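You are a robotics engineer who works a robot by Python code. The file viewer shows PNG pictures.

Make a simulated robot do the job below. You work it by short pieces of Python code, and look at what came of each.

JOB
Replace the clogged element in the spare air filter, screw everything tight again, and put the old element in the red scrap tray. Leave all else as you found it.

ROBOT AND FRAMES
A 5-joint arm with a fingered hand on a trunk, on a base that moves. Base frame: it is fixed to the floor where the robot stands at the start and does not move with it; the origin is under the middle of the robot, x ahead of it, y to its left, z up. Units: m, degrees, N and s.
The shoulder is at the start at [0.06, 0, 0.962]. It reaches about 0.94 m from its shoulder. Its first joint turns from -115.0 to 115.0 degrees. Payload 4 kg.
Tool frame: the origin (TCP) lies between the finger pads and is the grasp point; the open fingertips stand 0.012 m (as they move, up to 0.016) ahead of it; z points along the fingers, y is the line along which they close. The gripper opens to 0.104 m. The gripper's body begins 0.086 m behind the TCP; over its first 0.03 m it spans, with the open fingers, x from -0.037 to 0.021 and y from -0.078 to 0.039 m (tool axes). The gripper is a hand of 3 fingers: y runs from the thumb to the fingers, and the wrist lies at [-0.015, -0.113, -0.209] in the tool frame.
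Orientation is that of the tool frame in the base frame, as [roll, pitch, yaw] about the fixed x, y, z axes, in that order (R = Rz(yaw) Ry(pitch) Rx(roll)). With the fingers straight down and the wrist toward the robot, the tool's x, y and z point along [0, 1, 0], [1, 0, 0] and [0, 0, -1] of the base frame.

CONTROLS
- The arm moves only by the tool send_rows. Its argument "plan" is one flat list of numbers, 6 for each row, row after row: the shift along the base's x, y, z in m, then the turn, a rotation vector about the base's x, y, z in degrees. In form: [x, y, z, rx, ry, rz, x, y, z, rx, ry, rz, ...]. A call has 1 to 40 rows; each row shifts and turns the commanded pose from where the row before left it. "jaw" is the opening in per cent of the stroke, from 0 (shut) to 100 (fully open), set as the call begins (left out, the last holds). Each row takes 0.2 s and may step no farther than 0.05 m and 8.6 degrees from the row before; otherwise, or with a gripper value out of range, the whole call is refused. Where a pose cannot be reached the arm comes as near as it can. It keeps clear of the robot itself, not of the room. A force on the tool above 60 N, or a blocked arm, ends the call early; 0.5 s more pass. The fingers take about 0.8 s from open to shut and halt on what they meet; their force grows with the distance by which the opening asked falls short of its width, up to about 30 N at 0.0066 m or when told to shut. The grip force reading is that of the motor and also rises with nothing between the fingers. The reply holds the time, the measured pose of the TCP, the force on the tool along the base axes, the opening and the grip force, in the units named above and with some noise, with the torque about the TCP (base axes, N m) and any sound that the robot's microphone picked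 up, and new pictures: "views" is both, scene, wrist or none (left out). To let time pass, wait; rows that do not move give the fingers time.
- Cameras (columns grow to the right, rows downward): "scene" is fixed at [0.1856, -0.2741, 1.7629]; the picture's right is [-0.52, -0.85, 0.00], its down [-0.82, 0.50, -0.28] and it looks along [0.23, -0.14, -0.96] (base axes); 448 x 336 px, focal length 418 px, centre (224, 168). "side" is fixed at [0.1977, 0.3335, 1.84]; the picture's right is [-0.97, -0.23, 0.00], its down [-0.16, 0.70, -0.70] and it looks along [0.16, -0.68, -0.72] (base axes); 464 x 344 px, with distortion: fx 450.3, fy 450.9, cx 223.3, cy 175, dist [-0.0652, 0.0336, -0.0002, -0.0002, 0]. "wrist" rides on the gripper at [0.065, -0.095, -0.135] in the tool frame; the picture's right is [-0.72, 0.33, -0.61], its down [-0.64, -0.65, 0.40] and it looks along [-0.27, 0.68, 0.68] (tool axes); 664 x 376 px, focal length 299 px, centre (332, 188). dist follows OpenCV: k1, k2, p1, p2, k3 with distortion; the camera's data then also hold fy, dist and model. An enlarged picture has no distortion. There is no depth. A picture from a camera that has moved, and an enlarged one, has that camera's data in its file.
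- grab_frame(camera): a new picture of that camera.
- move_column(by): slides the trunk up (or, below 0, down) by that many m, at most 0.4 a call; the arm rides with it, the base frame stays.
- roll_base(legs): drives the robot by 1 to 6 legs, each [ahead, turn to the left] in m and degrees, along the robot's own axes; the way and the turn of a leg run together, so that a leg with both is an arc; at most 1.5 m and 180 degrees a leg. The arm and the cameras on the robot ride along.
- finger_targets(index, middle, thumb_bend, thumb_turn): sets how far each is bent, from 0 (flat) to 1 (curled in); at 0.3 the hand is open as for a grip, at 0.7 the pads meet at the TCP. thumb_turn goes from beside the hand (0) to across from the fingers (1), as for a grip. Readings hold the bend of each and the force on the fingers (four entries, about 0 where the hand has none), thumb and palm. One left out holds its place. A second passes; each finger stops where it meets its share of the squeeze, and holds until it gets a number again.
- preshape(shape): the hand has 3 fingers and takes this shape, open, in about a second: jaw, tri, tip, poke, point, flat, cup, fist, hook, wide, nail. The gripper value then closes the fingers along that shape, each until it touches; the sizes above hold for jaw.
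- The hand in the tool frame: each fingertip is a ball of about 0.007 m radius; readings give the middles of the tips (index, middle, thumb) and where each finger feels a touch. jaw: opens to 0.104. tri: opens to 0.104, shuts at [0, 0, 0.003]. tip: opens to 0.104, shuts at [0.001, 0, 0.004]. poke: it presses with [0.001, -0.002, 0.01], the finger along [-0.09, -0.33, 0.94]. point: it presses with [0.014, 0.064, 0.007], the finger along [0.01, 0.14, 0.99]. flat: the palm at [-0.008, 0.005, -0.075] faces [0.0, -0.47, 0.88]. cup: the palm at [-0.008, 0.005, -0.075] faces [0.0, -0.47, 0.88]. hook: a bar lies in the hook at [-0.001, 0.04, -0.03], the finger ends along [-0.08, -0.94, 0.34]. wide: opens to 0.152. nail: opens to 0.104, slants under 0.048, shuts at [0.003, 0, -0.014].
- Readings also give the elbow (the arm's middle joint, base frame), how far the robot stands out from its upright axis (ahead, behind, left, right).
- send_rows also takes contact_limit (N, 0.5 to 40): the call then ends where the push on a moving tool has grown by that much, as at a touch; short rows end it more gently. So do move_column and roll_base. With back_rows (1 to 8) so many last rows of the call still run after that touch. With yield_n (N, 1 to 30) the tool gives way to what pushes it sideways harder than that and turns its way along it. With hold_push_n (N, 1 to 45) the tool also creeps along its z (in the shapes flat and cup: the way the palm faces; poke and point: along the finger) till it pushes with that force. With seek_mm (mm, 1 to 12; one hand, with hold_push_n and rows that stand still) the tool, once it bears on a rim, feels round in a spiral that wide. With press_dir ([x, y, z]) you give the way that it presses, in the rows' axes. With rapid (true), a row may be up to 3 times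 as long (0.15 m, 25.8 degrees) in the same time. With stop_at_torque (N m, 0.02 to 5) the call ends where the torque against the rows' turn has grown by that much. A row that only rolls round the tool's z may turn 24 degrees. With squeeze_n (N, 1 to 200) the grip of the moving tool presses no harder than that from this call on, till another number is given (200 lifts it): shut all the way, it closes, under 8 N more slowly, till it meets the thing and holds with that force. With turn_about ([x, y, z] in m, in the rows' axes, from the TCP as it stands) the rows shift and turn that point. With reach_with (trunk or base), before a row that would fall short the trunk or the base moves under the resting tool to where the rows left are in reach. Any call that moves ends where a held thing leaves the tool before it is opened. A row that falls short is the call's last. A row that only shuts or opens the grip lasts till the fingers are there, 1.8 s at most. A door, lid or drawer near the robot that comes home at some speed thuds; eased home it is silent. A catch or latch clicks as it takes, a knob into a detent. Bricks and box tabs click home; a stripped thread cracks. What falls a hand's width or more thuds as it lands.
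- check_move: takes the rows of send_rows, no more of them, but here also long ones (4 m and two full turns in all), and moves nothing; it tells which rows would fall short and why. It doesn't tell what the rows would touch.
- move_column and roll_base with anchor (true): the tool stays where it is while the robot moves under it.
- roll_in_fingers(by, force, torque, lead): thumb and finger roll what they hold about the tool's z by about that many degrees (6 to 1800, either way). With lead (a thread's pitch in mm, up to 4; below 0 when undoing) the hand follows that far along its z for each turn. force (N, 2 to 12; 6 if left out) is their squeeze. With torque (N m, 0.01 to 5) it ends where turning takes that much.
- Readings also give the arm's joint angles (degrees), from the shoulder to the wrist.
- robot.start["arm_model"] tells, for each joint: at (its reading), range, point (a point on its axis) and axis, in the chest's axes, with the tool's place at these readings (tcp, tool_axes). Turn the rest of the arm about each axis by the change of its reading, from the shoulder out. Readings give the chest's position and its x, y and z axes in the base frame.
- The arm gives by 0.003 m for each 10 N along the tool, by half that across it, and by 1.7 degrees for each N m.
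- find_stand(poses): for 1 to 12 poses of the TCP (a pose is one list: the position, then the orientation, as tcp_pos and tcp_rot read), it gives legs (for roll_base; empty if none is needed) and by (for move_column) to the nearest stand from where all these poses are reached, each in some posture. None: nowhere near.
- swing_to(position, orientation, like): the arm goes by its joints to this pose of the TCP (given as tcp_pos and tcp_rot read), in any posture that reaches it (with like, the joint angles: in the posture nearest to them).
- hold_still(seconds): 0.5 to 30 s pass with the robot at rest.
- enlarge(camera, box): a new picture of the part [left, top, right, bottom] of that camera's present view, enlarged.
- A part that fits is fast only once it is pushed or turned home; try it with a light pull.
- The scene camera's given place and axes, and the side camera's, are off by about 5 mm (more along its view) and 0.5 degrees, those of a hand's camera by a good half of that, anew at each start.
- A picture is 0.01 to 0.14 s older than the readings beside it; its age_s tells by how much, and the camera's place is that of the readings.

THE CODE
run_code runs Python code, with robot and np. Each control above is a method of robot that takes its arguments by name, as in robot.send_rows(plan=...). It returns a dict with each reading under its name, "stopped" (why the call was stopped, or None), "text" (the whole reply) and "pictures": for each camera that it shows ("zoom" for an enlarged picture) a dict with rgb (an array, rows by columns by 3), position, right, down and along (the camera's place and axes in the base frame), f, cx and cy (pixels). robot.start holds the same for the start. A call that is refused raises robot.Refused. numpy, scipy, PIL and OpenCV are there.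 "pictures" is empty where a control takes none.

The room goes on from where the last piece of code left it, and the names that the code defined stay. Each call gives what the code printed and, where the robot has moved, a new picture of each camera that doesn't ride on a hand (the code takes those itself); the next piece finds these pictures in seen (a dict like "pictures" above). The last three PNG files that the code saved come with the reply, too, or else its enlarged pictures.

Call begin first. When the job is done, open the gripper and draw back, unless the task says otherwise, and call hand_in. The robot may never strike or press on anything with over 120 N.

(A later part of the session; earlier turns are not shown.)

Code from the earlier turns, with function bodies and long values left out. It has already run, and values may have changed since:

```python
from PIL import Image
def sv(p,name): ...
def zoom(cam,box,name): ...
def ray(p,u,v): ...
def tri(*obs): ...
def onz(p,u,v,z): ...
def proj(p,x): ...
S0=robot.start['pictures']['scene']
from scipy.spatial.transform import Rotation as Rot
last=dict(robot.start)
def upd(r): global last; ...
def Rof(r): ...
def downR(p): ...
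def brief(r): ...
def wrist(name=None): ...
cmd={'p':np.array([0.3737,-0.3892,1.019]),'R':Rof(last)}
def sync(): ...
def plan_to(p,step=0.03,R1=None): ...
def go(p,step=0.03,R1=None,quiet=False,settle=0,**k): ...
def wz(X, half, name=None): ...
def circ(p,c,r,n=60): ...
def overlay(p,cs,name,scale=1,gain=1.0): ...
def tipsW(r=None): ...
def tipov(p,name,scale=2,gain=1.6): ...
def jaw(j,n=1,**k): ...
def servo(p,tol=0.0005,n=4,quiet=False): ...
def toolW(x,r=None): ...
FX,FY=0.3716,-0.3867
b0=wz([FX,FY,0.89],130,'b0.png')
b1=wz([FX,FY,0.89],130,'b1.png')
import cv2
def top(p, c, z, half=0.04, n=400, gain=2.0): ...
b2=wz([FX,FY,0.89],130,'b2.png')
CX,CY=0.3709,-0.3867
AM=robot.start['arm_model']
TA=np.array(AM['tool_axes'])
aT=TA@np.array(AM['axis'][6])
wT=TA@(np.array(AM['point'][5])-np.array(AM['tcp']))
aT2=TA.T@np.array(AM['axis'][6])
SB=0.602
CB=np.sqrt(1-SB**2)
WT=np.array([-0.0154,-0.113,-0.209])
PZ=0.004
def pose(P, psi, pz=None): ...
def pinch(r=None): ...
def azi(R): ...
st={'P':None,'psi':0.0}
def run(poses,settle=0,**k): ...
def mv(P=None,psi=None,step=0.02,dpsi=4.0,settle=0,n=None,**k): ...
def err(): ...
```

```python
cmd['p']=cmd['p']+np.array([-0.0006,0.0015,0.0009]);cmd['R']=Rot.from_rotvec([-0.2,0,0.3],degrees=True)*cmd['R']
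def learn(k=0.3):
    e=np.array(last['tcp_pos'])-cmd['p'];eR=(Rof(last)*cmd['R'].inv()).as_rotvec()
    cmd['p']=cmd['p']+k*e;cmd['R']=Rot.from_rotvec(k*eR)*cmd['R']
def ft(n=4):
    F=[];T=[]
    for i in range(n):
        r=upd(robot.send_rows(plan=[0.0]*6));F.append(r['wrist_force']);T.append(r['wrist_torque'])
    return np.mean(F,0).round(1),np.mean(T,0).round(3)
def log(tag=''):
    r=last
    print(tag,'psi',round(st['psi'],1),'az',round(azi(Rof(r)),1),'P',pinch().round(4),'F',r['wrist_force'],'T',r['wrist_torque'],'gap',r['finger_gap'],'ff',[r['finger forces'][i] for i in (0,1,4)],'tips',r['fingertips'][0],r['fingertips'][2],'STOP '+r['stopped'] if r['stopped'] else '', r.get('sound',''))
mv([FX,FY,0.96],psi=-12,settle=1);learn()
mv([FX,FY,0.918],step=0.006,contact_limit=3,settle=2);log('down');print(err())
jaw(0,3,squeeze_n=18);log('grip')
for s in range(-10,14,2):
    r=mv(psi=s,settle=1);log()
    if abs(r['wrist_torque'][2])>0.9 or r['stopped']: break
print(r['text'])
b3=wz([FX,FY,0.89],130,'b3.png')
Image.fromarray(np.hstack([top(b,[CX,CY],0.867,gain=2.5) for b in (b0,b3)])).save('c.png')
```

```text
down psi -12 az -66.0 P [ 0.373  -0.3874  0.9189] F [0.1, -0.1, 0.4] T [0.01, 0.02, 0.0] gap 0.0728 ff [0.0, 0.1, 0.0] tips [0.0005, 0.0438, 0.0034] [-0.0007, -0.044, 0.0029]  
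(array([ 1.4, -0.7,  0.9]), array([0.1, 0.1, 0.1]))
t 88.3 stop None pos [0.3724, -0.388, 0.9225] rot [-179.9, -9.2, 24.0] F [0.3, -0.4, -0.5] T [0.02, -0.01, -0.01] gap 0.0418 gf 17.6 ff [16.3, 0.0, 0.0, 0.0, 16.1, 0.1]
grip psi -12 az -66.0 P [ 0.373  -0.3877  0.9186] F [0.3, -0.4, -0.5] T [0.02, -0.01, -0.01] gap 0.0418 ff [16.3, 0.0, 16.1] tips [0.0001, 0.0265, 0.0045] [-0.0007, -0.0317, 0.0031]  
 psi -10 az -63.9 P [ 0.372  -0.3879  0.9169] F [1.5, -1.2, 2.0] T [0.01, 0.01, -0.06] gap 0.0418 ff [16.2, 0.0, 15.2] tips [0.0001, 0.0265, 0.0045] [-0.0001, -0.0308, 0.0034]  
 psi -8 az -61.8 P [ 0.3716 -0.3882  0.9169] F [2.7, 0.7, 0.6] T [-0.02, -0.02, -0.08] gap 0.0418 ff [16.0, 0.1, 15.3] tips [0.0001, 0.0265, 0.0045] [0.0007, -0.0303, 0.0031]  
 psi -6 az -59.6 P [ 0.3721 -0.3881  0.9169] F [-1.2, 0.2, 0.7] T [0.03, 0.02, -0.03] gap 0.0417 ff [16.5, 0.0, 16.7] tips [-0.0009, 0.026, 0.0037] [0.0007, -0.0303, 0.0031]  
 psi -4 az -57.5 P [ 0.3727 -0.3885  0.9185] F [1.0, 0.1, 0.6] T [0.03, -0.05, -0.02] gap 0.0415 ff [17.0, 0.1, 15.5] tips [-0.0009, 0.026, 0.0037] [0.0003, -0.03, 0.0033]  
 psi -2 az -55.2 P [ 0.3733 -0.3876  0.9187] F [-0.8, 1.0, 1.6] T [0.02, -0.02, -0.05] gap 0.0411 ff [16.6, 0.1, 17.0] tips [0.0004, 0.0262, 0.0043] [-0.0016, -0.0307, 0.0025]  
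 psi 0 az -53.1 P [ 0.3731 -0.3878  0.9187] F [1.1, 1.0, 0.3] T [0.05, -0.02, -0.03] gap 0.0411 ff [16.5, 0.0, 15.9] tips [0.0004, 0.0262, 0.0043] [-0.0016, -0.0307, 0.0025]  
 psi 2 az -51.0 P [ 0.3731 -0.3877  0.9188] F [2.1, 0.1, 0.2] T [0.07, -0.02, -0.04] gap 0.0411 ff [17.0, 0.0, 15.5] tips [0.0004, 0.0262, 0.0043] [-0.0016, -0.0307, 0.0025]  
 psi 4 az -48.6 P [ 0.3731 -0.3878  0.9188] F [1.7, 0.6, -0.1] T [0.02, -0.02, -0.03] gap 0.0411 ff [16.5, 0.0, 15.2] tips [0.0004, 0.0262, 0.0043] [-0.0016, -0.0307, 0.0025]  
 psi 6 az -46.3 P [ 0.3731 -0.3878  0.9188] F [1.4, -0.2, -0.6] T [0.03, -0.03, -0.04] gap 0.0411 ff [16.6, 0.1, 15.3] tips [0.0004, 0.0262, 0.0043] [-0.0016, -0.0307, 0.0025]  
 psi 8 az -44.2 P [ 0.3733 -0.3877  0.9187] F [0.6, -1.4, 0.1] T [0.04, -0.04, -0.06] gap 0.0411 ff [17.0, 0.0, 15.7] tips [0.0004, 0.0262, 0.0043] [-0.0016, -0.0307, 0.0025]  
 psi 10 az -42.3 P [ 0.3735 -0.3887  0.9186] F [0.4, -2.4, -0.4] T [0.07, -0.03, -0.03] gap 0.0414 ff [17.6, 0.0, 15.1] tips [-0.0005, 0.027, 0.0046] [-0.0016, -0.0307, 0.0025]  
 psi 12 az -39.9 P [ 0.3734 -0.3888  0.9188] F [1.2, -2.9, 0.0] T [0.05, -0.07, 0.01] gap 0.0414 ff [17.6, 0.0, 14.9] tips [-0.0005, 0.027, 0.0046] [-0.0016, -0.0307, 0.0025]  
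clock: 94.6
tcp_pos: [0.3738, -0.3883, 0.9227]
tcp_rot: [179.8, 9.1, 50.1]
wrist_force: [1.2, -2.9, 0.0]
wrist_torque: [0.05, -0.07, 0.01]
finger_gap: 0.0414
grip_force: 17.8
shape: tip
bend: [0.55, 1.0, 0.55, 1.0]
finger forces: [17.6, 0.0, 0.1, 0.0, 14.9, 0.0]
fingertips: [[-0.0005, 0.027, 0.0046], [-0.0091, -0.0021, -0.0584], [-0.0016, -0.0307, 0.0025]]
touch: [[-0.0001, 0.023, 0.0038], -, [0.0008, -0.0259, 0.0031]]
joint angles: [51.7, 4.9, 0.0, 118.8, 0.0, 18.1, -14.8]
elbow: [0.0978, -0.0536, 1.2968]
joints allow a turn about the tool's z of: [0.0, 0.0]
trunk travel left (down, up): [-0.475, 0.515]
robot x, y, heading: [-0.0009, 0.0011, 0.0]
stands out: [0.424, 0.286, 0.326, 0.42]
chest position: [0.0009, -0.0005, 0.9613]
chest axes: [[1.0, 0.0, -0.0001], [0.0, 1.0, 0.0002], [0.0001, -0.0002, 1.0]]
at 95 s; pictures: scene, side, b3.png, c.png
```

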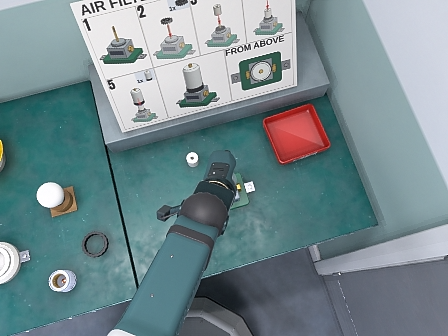

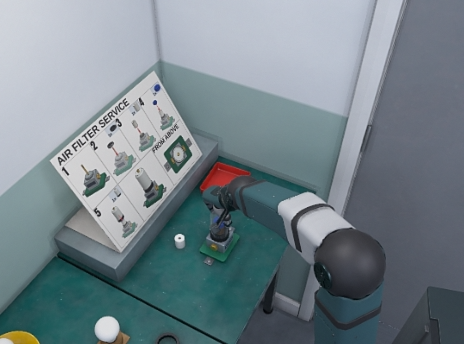

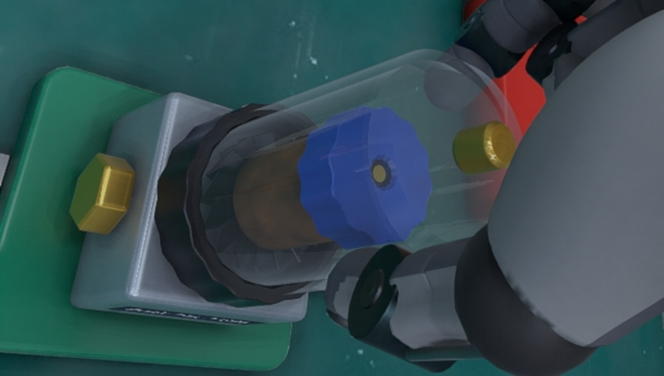

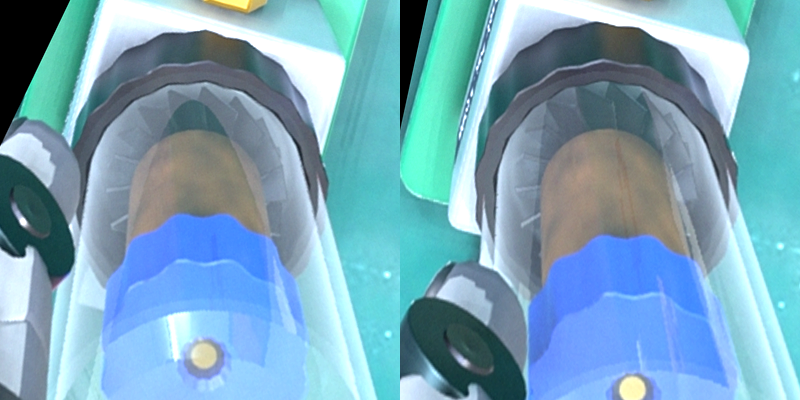

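```python
def polar(p,c,z,r0=0.018,r1=0.034,a0=-10,a1=190,gain=2.5,k=5):
    A,R=np.meshgrid(np.radians(np.linspace(a1,a0,(a1-a0)*k)),np.linspace(r1,r0,int((r1-r0)*7000)))
    P=np.stack([c[0]+R*np.cos(A),c[1]+R*np.sin(A),np.full_like(A,z)],-1)-p['position']
    zz=P@p['along'];u=p['cx']+p['f']*(P@p['right'])/zz;v=p['cy']+p['f']*(P@p['down'])/zz
    im=cv2.remap(np.asarray(p['rgb']).astype(np.uint8),u.astype(np.float32),v.astype(np.float32),cv2.INTER_CUBIC)
    im=np.clip(im.astype(float)*gain,0,255).astype(np.uint8)
    for a in range(0,a1,30): im[:8,int((a1-a)*k)-1]=(255,0,0)
    return im
B=[b0,b1,b2,b3]
for s in (16,20,24):
    mv(psi=s,settle=2);log();B.append(wz([FX,FY,0.875],90))
Image.fromarray(np.vstack([polar(b,[CX,CY],0.867) for b in B])).save('c.png')
sv(B[-1],'b4.png')
```

```text
psi 16 az -35.2 P [ 0.3738 -0.3888  0.9186] F [-0.8, -1.7, -0.6] T [0.04, -0.05, -0.01] gap 0.0411 ff [16.5, 0.0, 16.5] tips [-0.0017, 0.0263, 0.0036] [-0.0016, -0.0307, 0.0025]  
 psi 20 az -30.8 P [ 0.3739 -0.388   0.9184] F [-2.0, -1.8, 0.4] T [0.05, -0.03, -0.01] gap 0.0411 ff [16.5, 0.0, 16.7] tips [-0.0017, 0.0263, 0.0036] [-0.0016, -0.0307, 0.0025]  
 psi 24 az -26.6 P [ 0.3737 -0.3879  0.9184] F [0.4, -4.4, 0.9] T [0.05, 0.03, -0.01] gap 0.0413 ff [17.9, 0.1, 15.4] tips [-0.0012, 0.0276, 0.0041] [0.0001, -0.0298, 0.003]
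at 97 s; pictures: scene, side, c.png, b4.png
```

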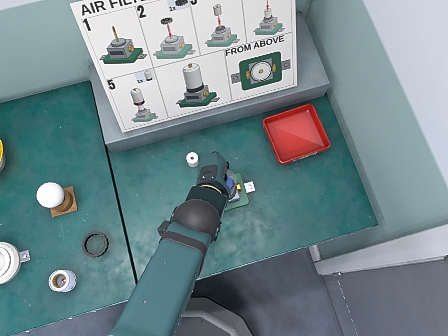

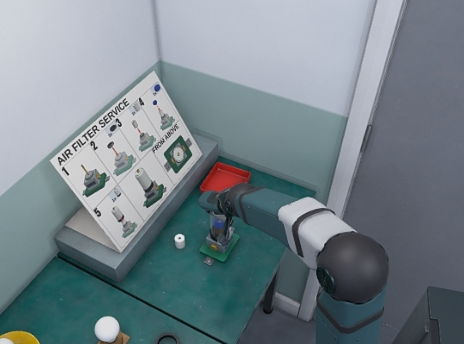

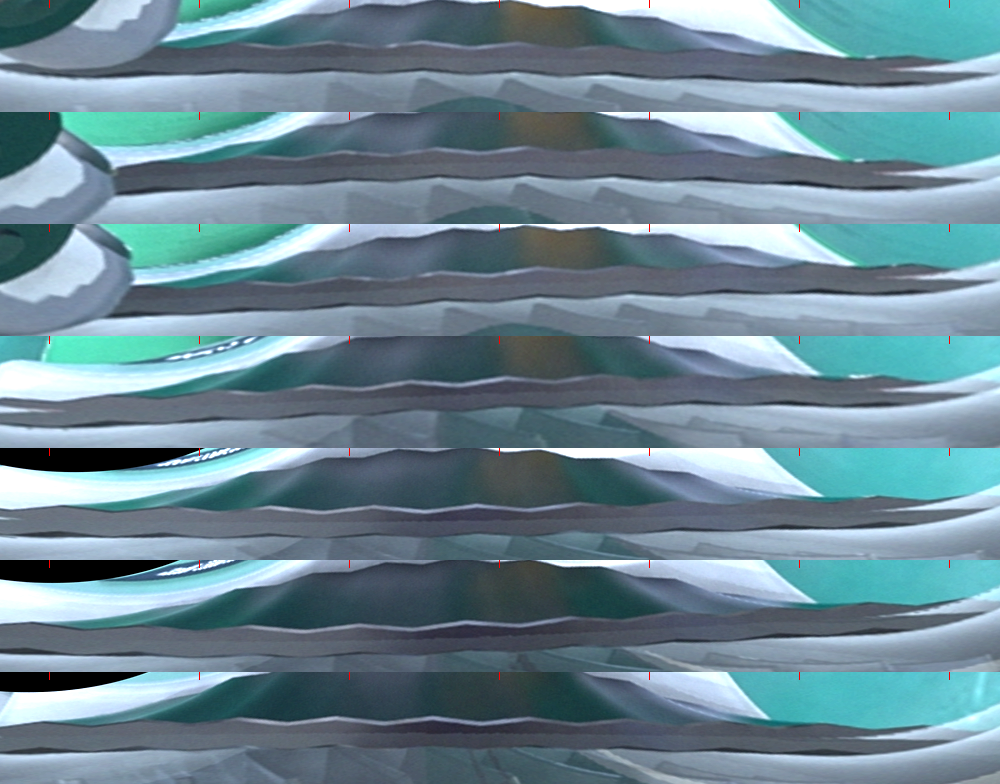

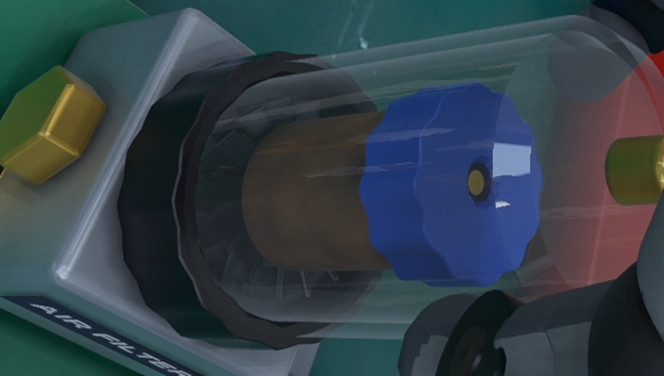

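```python
def J(j,n=1,**k):
    return upd(robot.send_rows(plan=[0.0]*6*n,jaw=j,**k))
turn={'bowl':39.4}
def stroke(name,s0,s1,P,openj,sq,dz=0.0,pre=None,verbose=True,dpsi=3.5,**k):
    J(openj,1)
    mv(P,psi=s0,dpsi=5,settle=1);learn(0.25)
    if pre: pre()
    J(0,2,squeeze_n=sq);a0=azi(Rof(last));g=last['finger_gap'];f0=last['wrist_force']
    r=mv(np.array(P)+[0,0,dz],psi=s1,dpsi=dpsi,settle=2,**k)
    d=azi(Rof(last))-a0;turn[name]=turn.get(name,0)+d
    if verbose: print(name,'tot',round(turn[name]),'d',round(d,1),'P',pinch().round(4),'F0',f0,'F',r.get('mean force',r['wrist_force']),'T',r['wrist_torque'],'gap',g,r['finger_gap'],'tips',r['fingertips'][0][:2],r['fingertips'][2][:2],r['stopped'] or '',[l for l in r['text'].split('\n') if 'sound' in l or 'hear' in l])
    return r
PB=[0.3716,-0.3864,0.918]
J(62,1);mv(PB,psi=0,settle=2);learn()
H=[(turn['bowl'],wz([FX,FY,0.90],120))]
for i in range(6):
    r=stroke('bowl',-24,24,PB,62,10,dz=0.0005)
    if r['stopped']: break
J(62,1);mv(PB,psi=0,settle=2);learn()
H.append((turn['bowl'],wz([FX,FY,0.90],120)))
sv(H[0][1],'h0.png');sv(H[1][1],'h1.png')
```

```text
bowl tot 92 d 52.4 P [ 0.3733 -0.3868  0.9178] F0 [-0.3, 0.7, -0.3] F [1.92, -2.56, 0.88] T [-0.02, -0.04, 0.0] gap 0.042 0.0427 tips [-0.0003, 0.028] [-0.0007, -0.0302]  []
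bowl tot 144 d 52.7 P [ 0.3718 -0.3867  0.9192] F0 [0.3, 0.0, 0.7] F [2.9, -2.44, 1.08] T [0.03, -0.05, -0.05] gap 0.0418 0.0412 tips [-0.0002, 0.0279] [0.0002, -0.029]  []
bowl tot 197 d 52.5 P [ 0.3719 -0.3865  0.9199] F0 [-0.7, 0.1, 0.7] F [0.73, -3.67, 0.29] T [0.02, -0.05, -0.03] gap 0.0432 0.0425 tips [0.0001, 0.0282] [-0.0025, -0.0307]  []
bowl tot 250 d 52.5 P [ 0.3715 -0.3873  0.9193] F0 [-0.1, 1.1, 0.4] F [2.3, -1.52, 0.92] T [-0.01, -0.1, -0.02] gap 0.0421 0.0432 tips [0.0006, 0.0277] [-0.0016, -0.0295]  []
bowl tot 302 d 52.5 P [ 0.3734 -0.3863  0.9188] F0 [0.3, 0.0, -0.6] F [0.69, -1.5, 0.32] T [0.04, -0.06, -0.03] gap 0.0426 0.042 tips [0.0002, 0.0273] [-0.0012, -0.0305]  []
bowl tot 355 d 52.6 P [ 0.373  -0.3872  0.919 ] F0 [-0.6, -0.7, -0.5] F [-1.15, -2.38, 1.36] T [0.02, -0.06, -0.06] gap 0.0422 0.0415 tips [0.0002, 0.0272] [-0.0012, -0.0301]  []
at 156 s; pictures: scene, side, h0.png, h1.png
```

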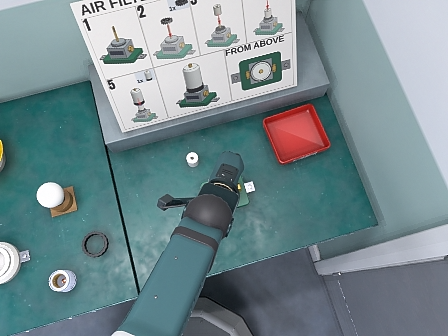

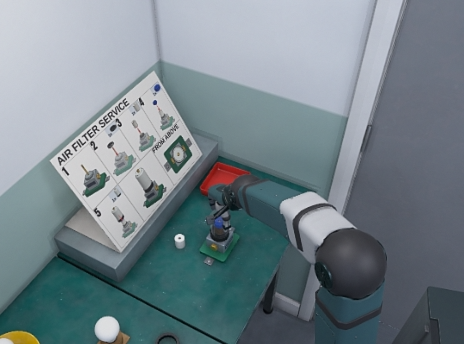

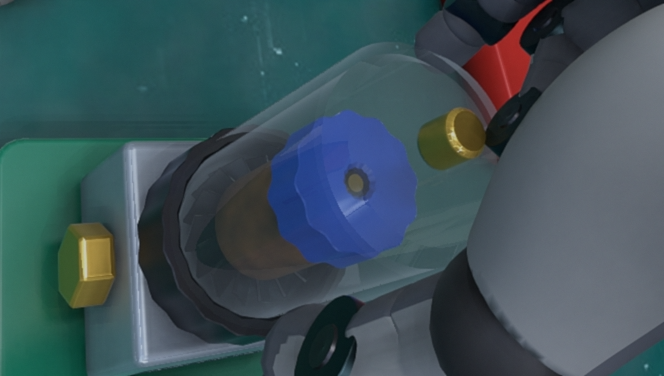

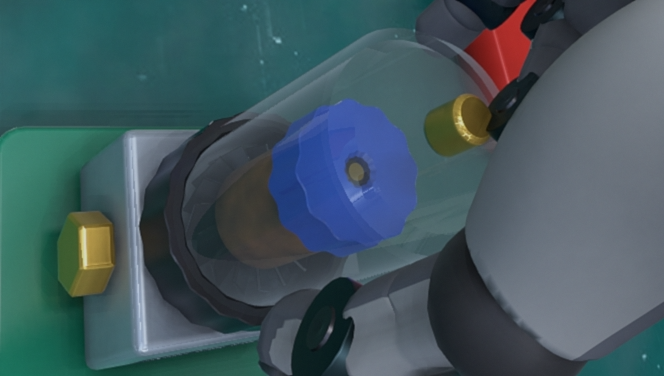

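```python
def fmean(s=0.6):
    r=upd(robot.hold_still(seconds=s));return np.array(r.get('mean force',r['wrist_force']))
def pulltest(d=0.003,lim=2.5):
    P0=st['P'].copy();f0=fmean();z0=pinch()[2]
    r=mv(P0+[0,0,d],step=0.001,contact_limit=lim+1);f=fmean()
    free=(not r['stopped']) and f[2]>-1.5
    print('   pull: f0',f0,'f',f,'dz',round((pinch()[2]-z0)*1000,1),'stopped' if r['stopped'] else '', 'FREE' if free else '')
    return free
PB=[0.3718,-0.3868,0.919]
for i in range(8):
    r=stroke('bowl',-24,24,PB,62,10,dz=0.0005)
    if r['stopped']: break
    if pulltest(): break
b=wz([FX,FY,0.89],130,'b4.png')
```

```text
bowl tot 407 d 52.8 P [ 0.3716 -0.3884  0.9197] F0 [-1.8, -1.3, 0.7] F [1.97, -4.96, 0.0] T [0.05, -0.03, -0.05] gap 0.0431 0.042 tips [-0.0009, 0.0283] [0.0006, -0.0304]  []
   pull: f0 [ 1.76 -5.17  0.25] f [-0.05 -4.17 -0.09] dz 0.0 stopped 
bowl tot 460 d 52.4 P [ 0.3721 -0.3874  0.92  ] F0 [0.7, -3.1, 0.0] F [2.8, -1.2, 0.45] T [0.03, -0.05, -0.06] gap 0.04 0.0405 tips [-0.0003, 0.0279] [-0.0005, -0.0287]  []
   pull: f0 [ 2.26 -1.92  0.54] f [ 2.5  -2.4   0.36] dz 0.2 stopped 
bowl tot 512 d 52.2 P [ 0.372  -0.3861  0.9197] F0 [-0.1, 0.1, -0.7] F [-1.39, -1.91, 0.12] T [0.0, -0.09, -0.03] gap 0.0411 0.0402 tips [-0.0004, 0.029] [-0.0004, -0.0273]  []
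   pull: f0 [-2.02 -2.33 -0.21] f [-1.2  -2.08  0.33] dz 0.1 stopped 
bowl tot 564 d 52.3 P [ 0.3712 -0.3877  0.9197] F0 [0.0, -0.3, 0.7] F [3.69, -3.42, 1.01] T [0.01, -0.05, -0.02] gap 0.0415 0.0404 tips [-0.0015, 0.028] [-0.0006, -0.0285]  []
   pull: f0 [ 2.54 -2.95  0.97] f [ 1.89 -3.93  0.03] dz 0.2 stopped 
bowl tot 617 d 52.4 P [ 0.3722 -0.387   0.9194] F0 [0.6, -1.6, 0.8] F [0.82, -0.61, 0.16] T [0.03, -0.05, -0.08] gap 0.0414 0.0426 tips [-0.0002, 0.0283] [-0.0007, -0.0283]  []
   pull: f0 [ 0.45 -0.05 -0.32] f [-0.18 -0.09 -0.01] dz 0.1 stopped 
bowl tot 669 d 52.3 P [ 0.3702 -0.3866  0.9202] F0 [0.8, 0.0, -0.2] F [3.18, -1.19, 1.35] T [0.01, -0.04, -0.02] gap 0.0436 0.0422 tips [0.0001, 0.0287] [0.0014, -0.0279]  []
   pull: f0 [ 2.92 -1.5   1.41] f [ 2.15 -2.15  0.14] dz 0.4 stopped 
bowl tot 721 d 52.3 P [ 0.3734 -0.3862  0.9182] F0 [0.7, -0.5, 0.8] F [1.45, -1.24, -0.17] T [0.02, -0.07, -0.06] gap 0.0425 0.0423 tips [0.0001, 0.0276] [-0.0023, -0.0299]  []
   pull: f0 [ 0.18 -1.03  0.1 ] f [ 0.6  -1.54 -0.07] dz 0.2 stopped 
bowl tot 774 d 52.6 P [ 0.371  -0.3885  0.919 ] F0 [-1.2, -1.0, -0.5] F [2.75, -2.0, 0.64] T [-0.02, -0.12, -0.06] gap 0.0439 0.0409 tips [-0.0007, 0.0275] [-0.0011, -0.0293]  []
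   pull: f0 [ 2.49 -2.35  0.76] f [ 1.5  -3.14 -0.09] dz -0.0 stopped
at 251 s; pictures: scene, side, b4.png
```

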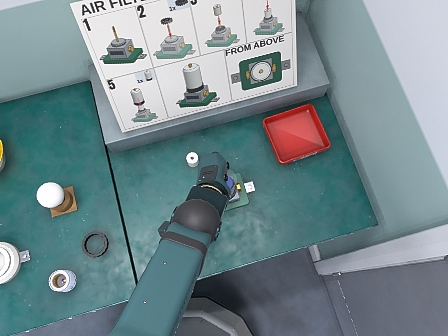

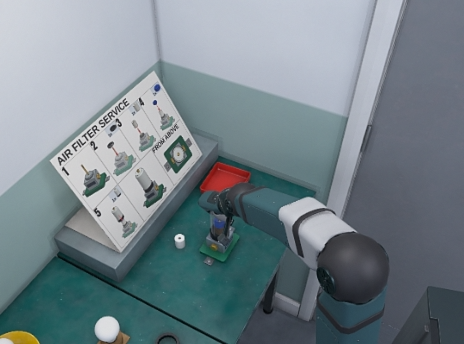

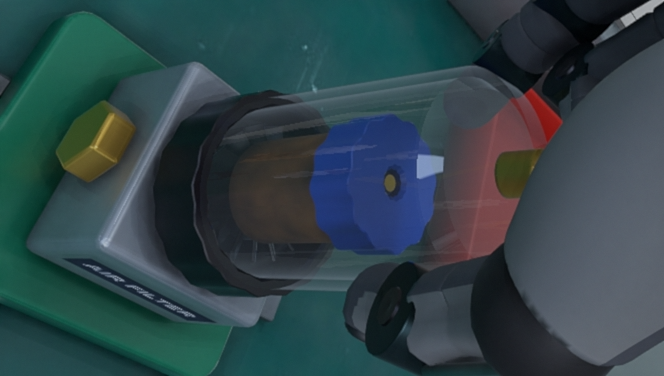

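```python
J(62,1);mv(PB,psi=0,settle=2);learn()
H.append((turn['bowl'],wz([FX,FY,0.90],120,'h1.png')))
PB=[0.3718,-0.3868,0.921]
for i in range(8):
    r=stroke('bowl',-24,24,PB,62,10,dz=0.0005)
    if r['stopped']: break
    if pulltest(): break
b=wz([FX,FY,0.89],130,'b4.png')
```

```text
bowl tot 826 d 52.2 P [ 0.3721 -0.3892  0.9227] F0 [-1.2, -1.7, 0.1] F [1.75, -2.0, 1.86] T [0.02, -0.05, -0.07] gap 0.0421 0.0416 tips [-0.0006, 0.0277] [-0.0008, -0.0297]  []
   pull: f0 [ 1.53 -1.25  2.65] f [-0.74 -2.    0.  ] dz -0.2 stopped 
bowl tot 879 d 52.4 P [ 0.3721 -0.3862  0.921 ] F0 [0.9, -1.3, 0.7] F [2.02, -2.58, -1.74] T [0.0, -0.09, -0.04] gap 0.0399 0.0402 tips [-0.0008, 0.028] [0.0, -0.0295]  []
   pull: f0 [ 1.82 -2.89 -2.24] f [ 2.37 -2.64 -5.21] dz 0.4  
bowl tot 931 d 52.6 P [ 0.3709 -0.387   0.9217] F0 [0.3, -0.8, 0.8] F [0.43, -3.26, 0.56] T [0.04, 0.01, -0.05] gap 0.0441 0.0423 tips [0.0005, 0.0286] [-0.0004, -0.0295]  []
   pull: f0 [-0.86 -3.74  0.92] f [-1.64 -3.93  0.44] dz 0.0 stopped 
bowl tot 984 d 52.6 P [ 0.3716 -0.3865  0.9213] F0 [0.1, -1.0, 0.1] F [1.84, -3.33, 0.04] T [0.04, -0.03, -0.04] gap 0.042 0.0406 tips [-0.0007, 0.0292] [-0.0003, -0.0289]  []
   pull: f0 [ 1.24 -3.93  0.11] f [-0.83 -1.78 -0.36] dz 0.2 stopped 
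bowl tot 1036 d 52.2 P [ 0.3714 -0.3856  0.9211] F0 [0.1, 0.4, -0.4] F [-1.01, -0.99, -0.37] T [0.06, -0.04, -0.01] gap 0.0418 0.0418 tips [0.0006, 0.0289] [-0.0013, -0.0295]  []
   pull: f0 [-2.2  -1.28  0.09] f [-0.6  -0.22 -1.21] dz 0.5 stopped 
bowl tot 1088 d 52.4 P [ 0.371  -0.3878  0.9229] F0 [0.8, -1.9, 0.4] F [1.1, 0.04, 0.4] T [0.02, -0.07, 0.02] gap 0.0432 0.0429 tips [0.0, 0.0279] [0.0007, -0.0309]  []
   pull: f0 [1.3  0.34 0.14] f [0.64 0.86 0.05] dz 2.0  FREE
at 325 s; pictures: scene, side, h1.png, b4.png
```

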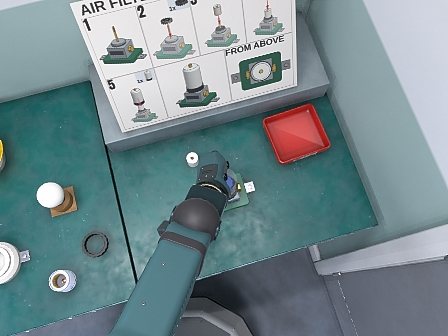

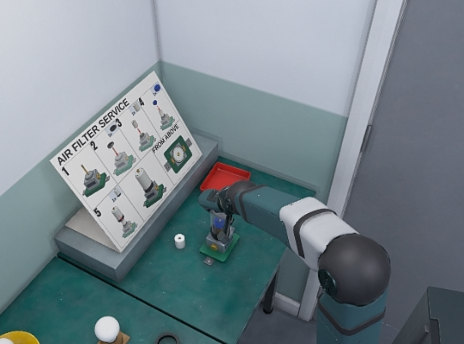

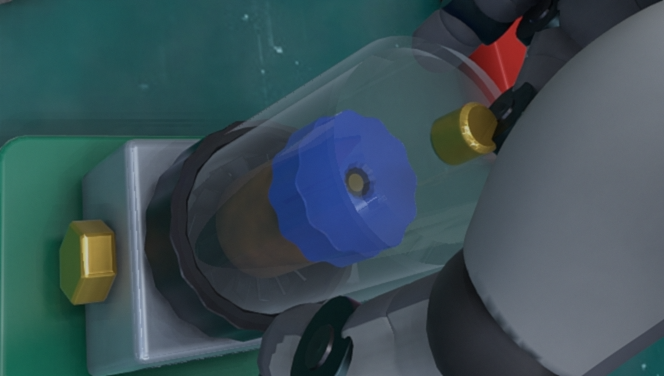

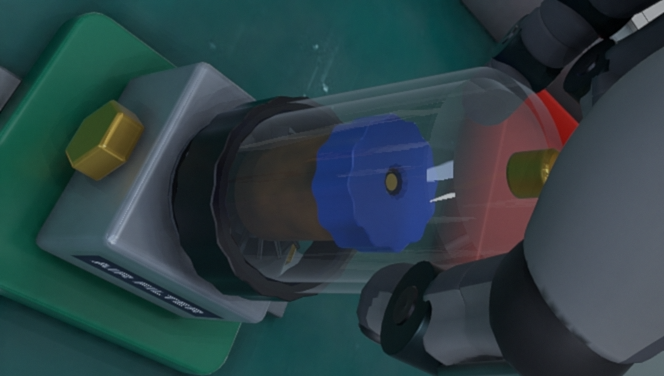

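```python
r=mv(st['P']-[0,0,0.005],step=0.001,contact_limit=2);log();print(fmean())
J(62,2);mv(PB,psi=0,settle=2);learn()
H.append((turn['bowl'],wz([FX,FY,0.90],120,'h1.png')))
mv([FX,FY,0.985]);upd(robot.preshape(shape='jaw'));J(72,1)
mv([FX,FY,0.917],step=0.008,contact_limit=3,settle=2);log();print(err())
b=wz([FX,FY,0.90],120,'b4.png')
```

```text
psi 24.0 az -26.4 P [ 0.3721 -0.3871  0.9223] F [0.7, 0.7, 0.9] T [0.06, -0.03, 0.02] gap 0.0429 ff [9.7, 0.0, 9.4] tips [0.0004, 0.0273, 0.0036] [0.0007, -0.0309, 0.0032] STOP stopped in row 5: the force on the tool changed by as much as was asked; the commanded pose now lies on the row's line, as far along as the tool got 
[ 1.17 -0.11  0.57]
 psi 0 az -53.1 P [ 0.3702 -0.3853  0.915 ] F [0.1, 0.5, 0.0] T [0.01, 0.01, -0.01] gap 0.074 ff [0.0, 0.0, 0.0] tips [0.0062, 0.0444, 0.0044] [-0.0001, -0.0456, 0.0027]  
(array([-1.4,  1.4, -2. ]), array([ 0.2,  0. , -0.1]))
at 338 s; pictures: scene, side, h1.png, b4.png
```

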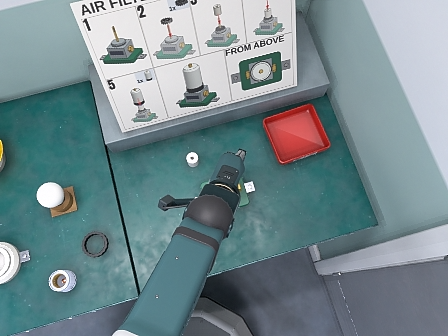

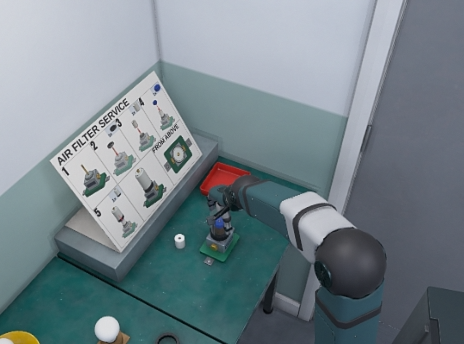

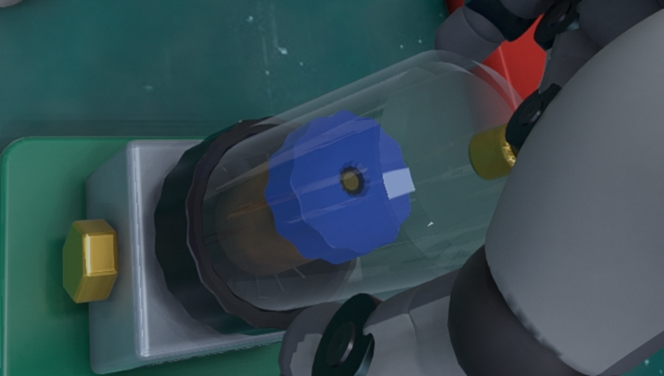

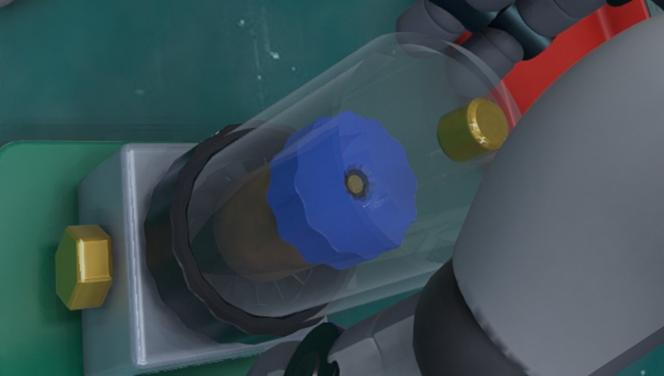

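```python
learn(0.5);mv([FX+0.0003,FY,0.917],settle=2);log()
J(0,3,squeeze_n=8);log('grip');print(last['fingertips']);gb=dict(last)
r=mv(st['P']+[0,0,0.012],step=0.002,contact_limit=3);log()
if not r['stopped']:
    r=mv(st['P']+[0,0,0.068],step=0.005,contact_limit=3);log();print(fmean(1))
b=wz([FX,FY,0.92],150,'b4.png')
```

```text
psi 0 az -52.9 P [ 0.3708 -0.3861  0.9163] F [0.0, 0.6, -0.2] T [0.01, -0.02, -0.02] gap 0.074 ff [0.1, 0.0, 0.1] tips [0.0062, 0.0444, 0.0044] [-0.0001, -0.0456, 0.0027]  
grip psi 0 az -52.9 P [ 0.3708 -0.3861  0.9162] F [0.2, 0.1, -0.2] T [0.03, -0.02, -0.01] gap 0.0425 ff [5.1, 2.0, 6.9] tips [0.0065, 0.0277, 0.0036] [0.0, -0.0303, 0.0034]  
[[0.0065, 0.0277, 0.0036], [-0.0114, 0.0274, 0.003], [0.0, -0.0303, 0.0034]]
 psi 0 az -52.9 P [ 0.3727 -0.3868  0.9286] F [-0.5, 0.1, 0.3] T [0.01, -0.05, -0.03] gap 0.0405 ff [4.9, 2.1, 7.1] tips [0.0065, 0.0277, 0.0036] [0.0, -0.0303, 0.0034]  
 psi 0 az -53.1 P [ 0.3731 -0.3894  0.9958] F [-0.1, 0.3, -0.9] T [-0.01, -0.07, -0.01] gap 0.0398 ff [5.1, 2.3, 7.3] tips [0.0062, 0.0271, 0.0039] [0.0, -0.0303, 0.0034]  
[ 0.16 -0.09 -0.36]
at 346 s; pictures: scene, side, b4.png
```

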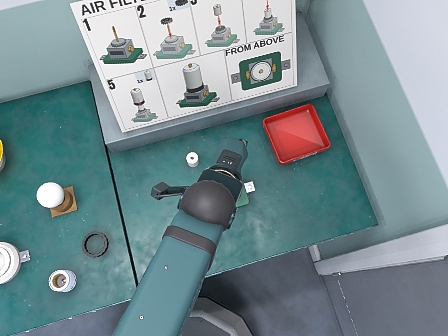

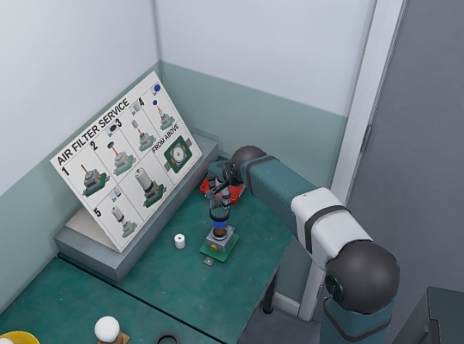

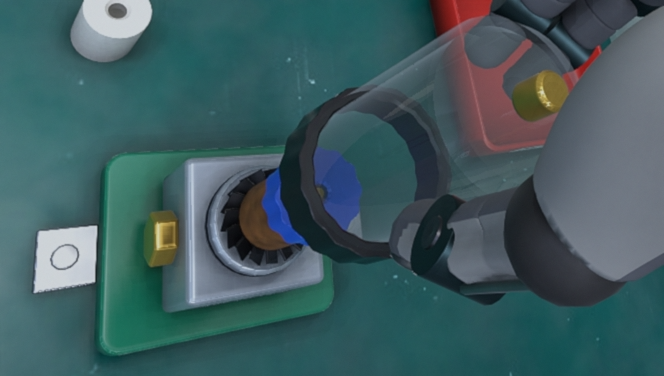

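```python
print(onz(S0,120,210,0.79),onz(S0,138,290,0.79))
BW=[0.44,-0.22]
mv([FX,FY,1.0]);mv(BW+[1.0],step=0.02);mv(BW+[0.868],step=0.015,settle=2);log()
r=mv(BW+[0.845],step=0.0015,contact_limit=2);log();print(fmean());gb2=dict(last)
b=wz(BW+[0.84],150,'b4.png')
```

```text
[ 0.4635 -0.1579  0.79  ] [ 0.2822 -0.1081  0.79  ]
 psi 0 az -32.1 P [ 0.4393 -0.2206  0.8664] F [-0.8, 0.8, -0.4] T [-0.01, -0.03, -0.03] gap 0.0403 ff [5.2, 2.7, 7.5] tips [0.0064, 0.0265, 0.0041] [-0.0006, -0.0293, 0.0029]  
 psi 0.0 az -32.1 P [ 0.4415 -0.2205  0.8596] F [-1.1, -0.8, 0.9] T [0.02, 0.02, 0.01] gap 0.0399 ff [5.4, 2.9, 7.8] tips [0.0064, 0.0265, 0.0041] [0.0001, -0.0312, 0.0035] STOP stopped in row 7: the force on the tool changed by as much as was asked; the commanded pose now lies on the row's line, as far along as the tool got 
[-0.03 -0.34  0.39]
at 355 s; pictures: scene, side, b4.png
```

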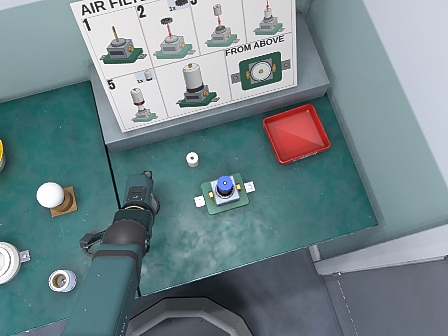

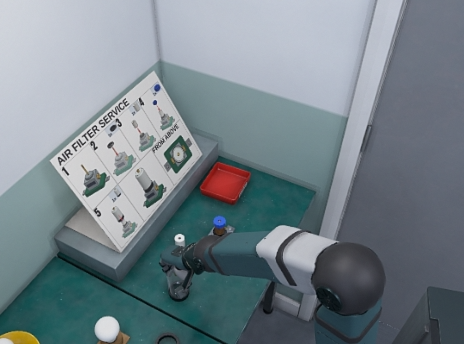

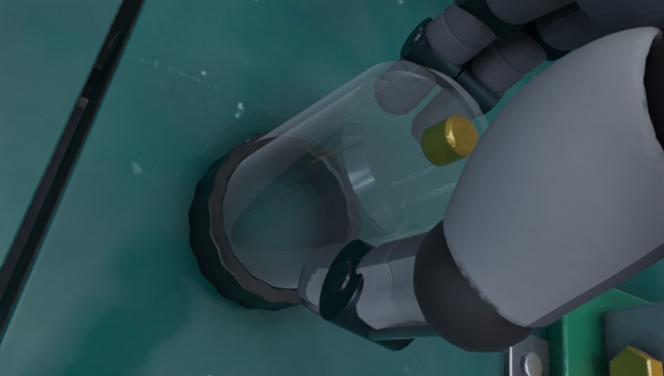

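```python
J(72,3);log()
mv(st['P']+[0,0,0.05],step=0.01);mv(BW+[0.98]);
upd(robot.preshape(shape='tip'));J(55,1)
N=[]
for i,(p,s) in enumerate([([0.33,-0.32,0.95],0),([0.31,-0.42,0.96],0),([FX,FY,0.95],20)]):
    mv([p[0],p[1],0.98],psi=s);mv(p,settle=3);learn()
    N.append(wz([FX,FY,0.885],75,f'n{i}.png'))
```

```text
psi 0.0 az -32.1 P [ 0.4416 -0.2205  0.8595] F [0.2, 0.1, 0.8] T [-0.02, -0.01, -0.03] gap 0.0773 ff [0.1, 0.1, 0.0] tips [0.0058, 0.0439, 0.0041] [0.0002, -0.0463, 0.003]
at 370 s; pictures: scene, side, n0.png, n1.png, n2.png
```

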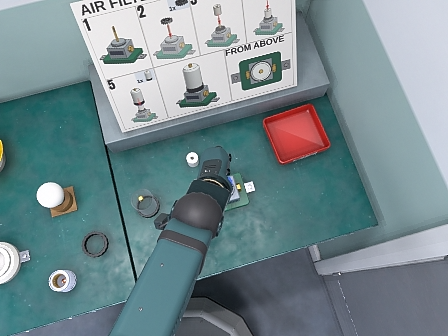

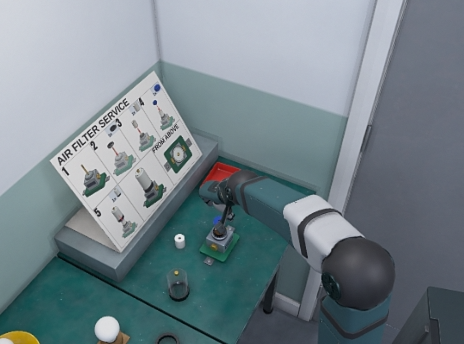

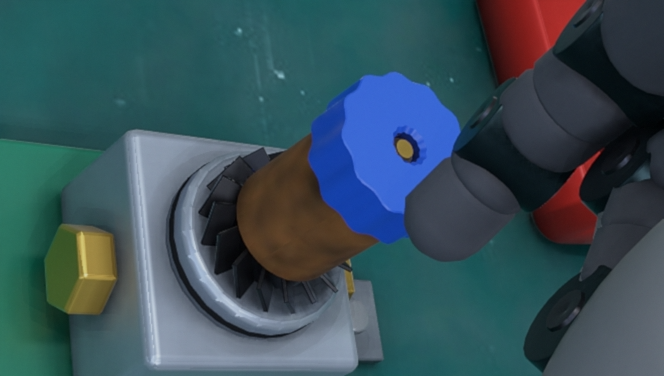

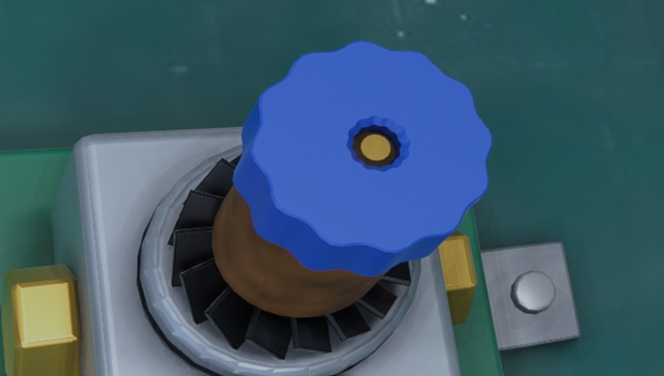

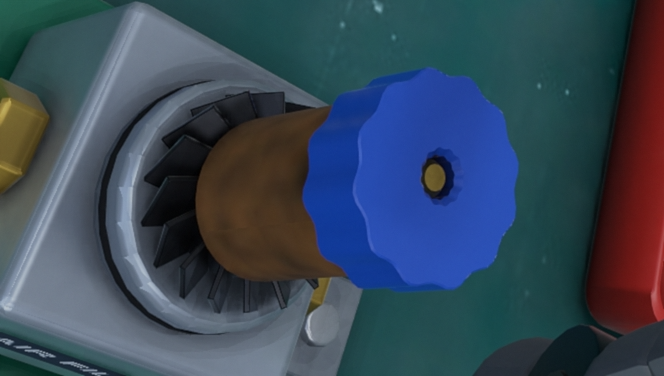

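```python
s=tri((N[0],404.5,148),(N[1],375,147),(N[2],434,177));print(s)
for i in range(3):
    c=onz(N[i],*[(404.5,148),(375,147),(434,177)][i],s[0][2]);x,y=c[:2];print(c)
    overlay(N[i],[([x,y,0.9085],0.017,'red'),([x,y,0.8965],0.017,'yellow'),([x,y,0.8655],0.0135,'lime'),([x,y,0.857],0.022,'cyan')],f'o{i}.png',2,1.4)
```

```text
(array([ 0.37  , -0.3851,  0.9107]), [0.0001, 0.001, 0.001])
[ 0.37   -0.3853  0.9107]
[ 0.3691 -0.3849  0.9107]
[ 0.371  -0.3853  0.9107]
at 370 s; pictures: o0.png, o1.png, o2.png
```

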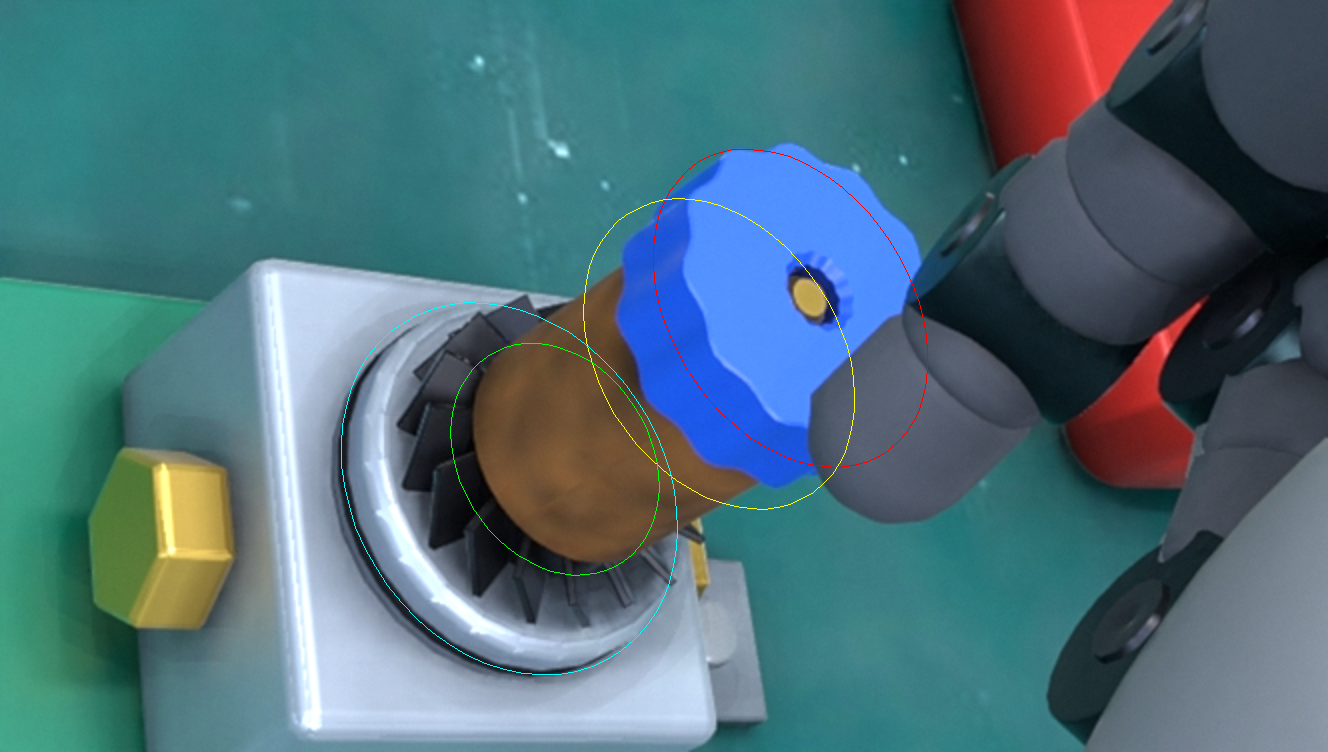

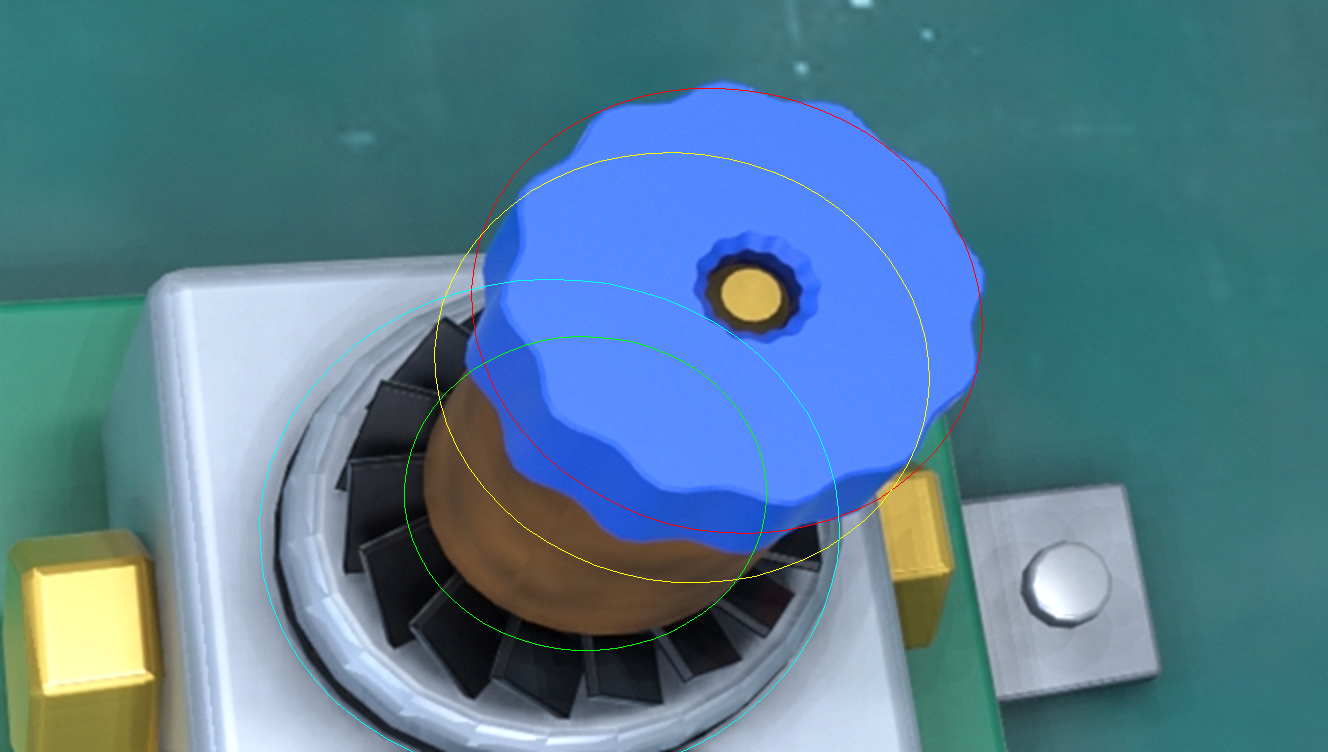

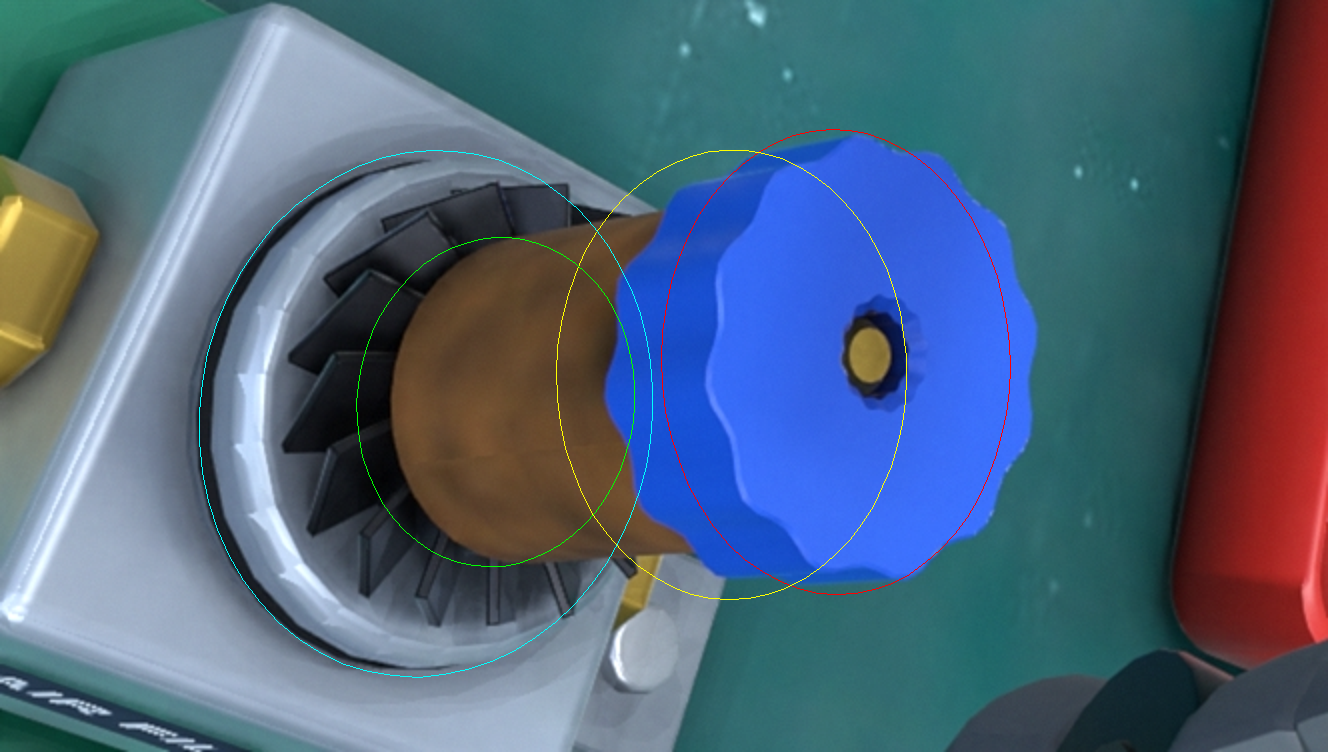

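```python
Nref=N
mv([FX,FY,0.94],psi=0);J(10,2);print(last['finger_gap'],last['fingertips'])
def probe(P,z1,lim=1.5):
    r=mv([P[0],P[1],z1],step=0.001,contact_limit=lim)
    print('probe',r['stopped'] is not None,r['tcp_pos'],r.get('touch'),r['finger forces'])
    for t in (r.get('touch') or []):
        if isinstance(t,(list,tuple,np.ndarray)): print('  touch at',toolW(t).round(4))
    return r
mv([FX,FY,0.928],settle=2)
probe([FX,FY],0.914)
mv([FX,FY,0.93]);J(45,2)
nt0=wz([FX,FY,0.895],75,'n0.png')
```

```text
0.0083 [[0.0011, 0.0122, 0.0042], [-0.0093, -0.0036, -0.0466], [-0.0002, -0.0127, 0.0032]]
probe True [0.372, -0.3856, 0.9244] [[0.0044, 0.0144, 0.013], None, None] [0.7, 0.0, 0.0, 0.1, 0.0, 0.1]
  touch at [ 0.3842 -0.3944  0.9114]
at 378 s; pictures: scene, side, n0.png
```

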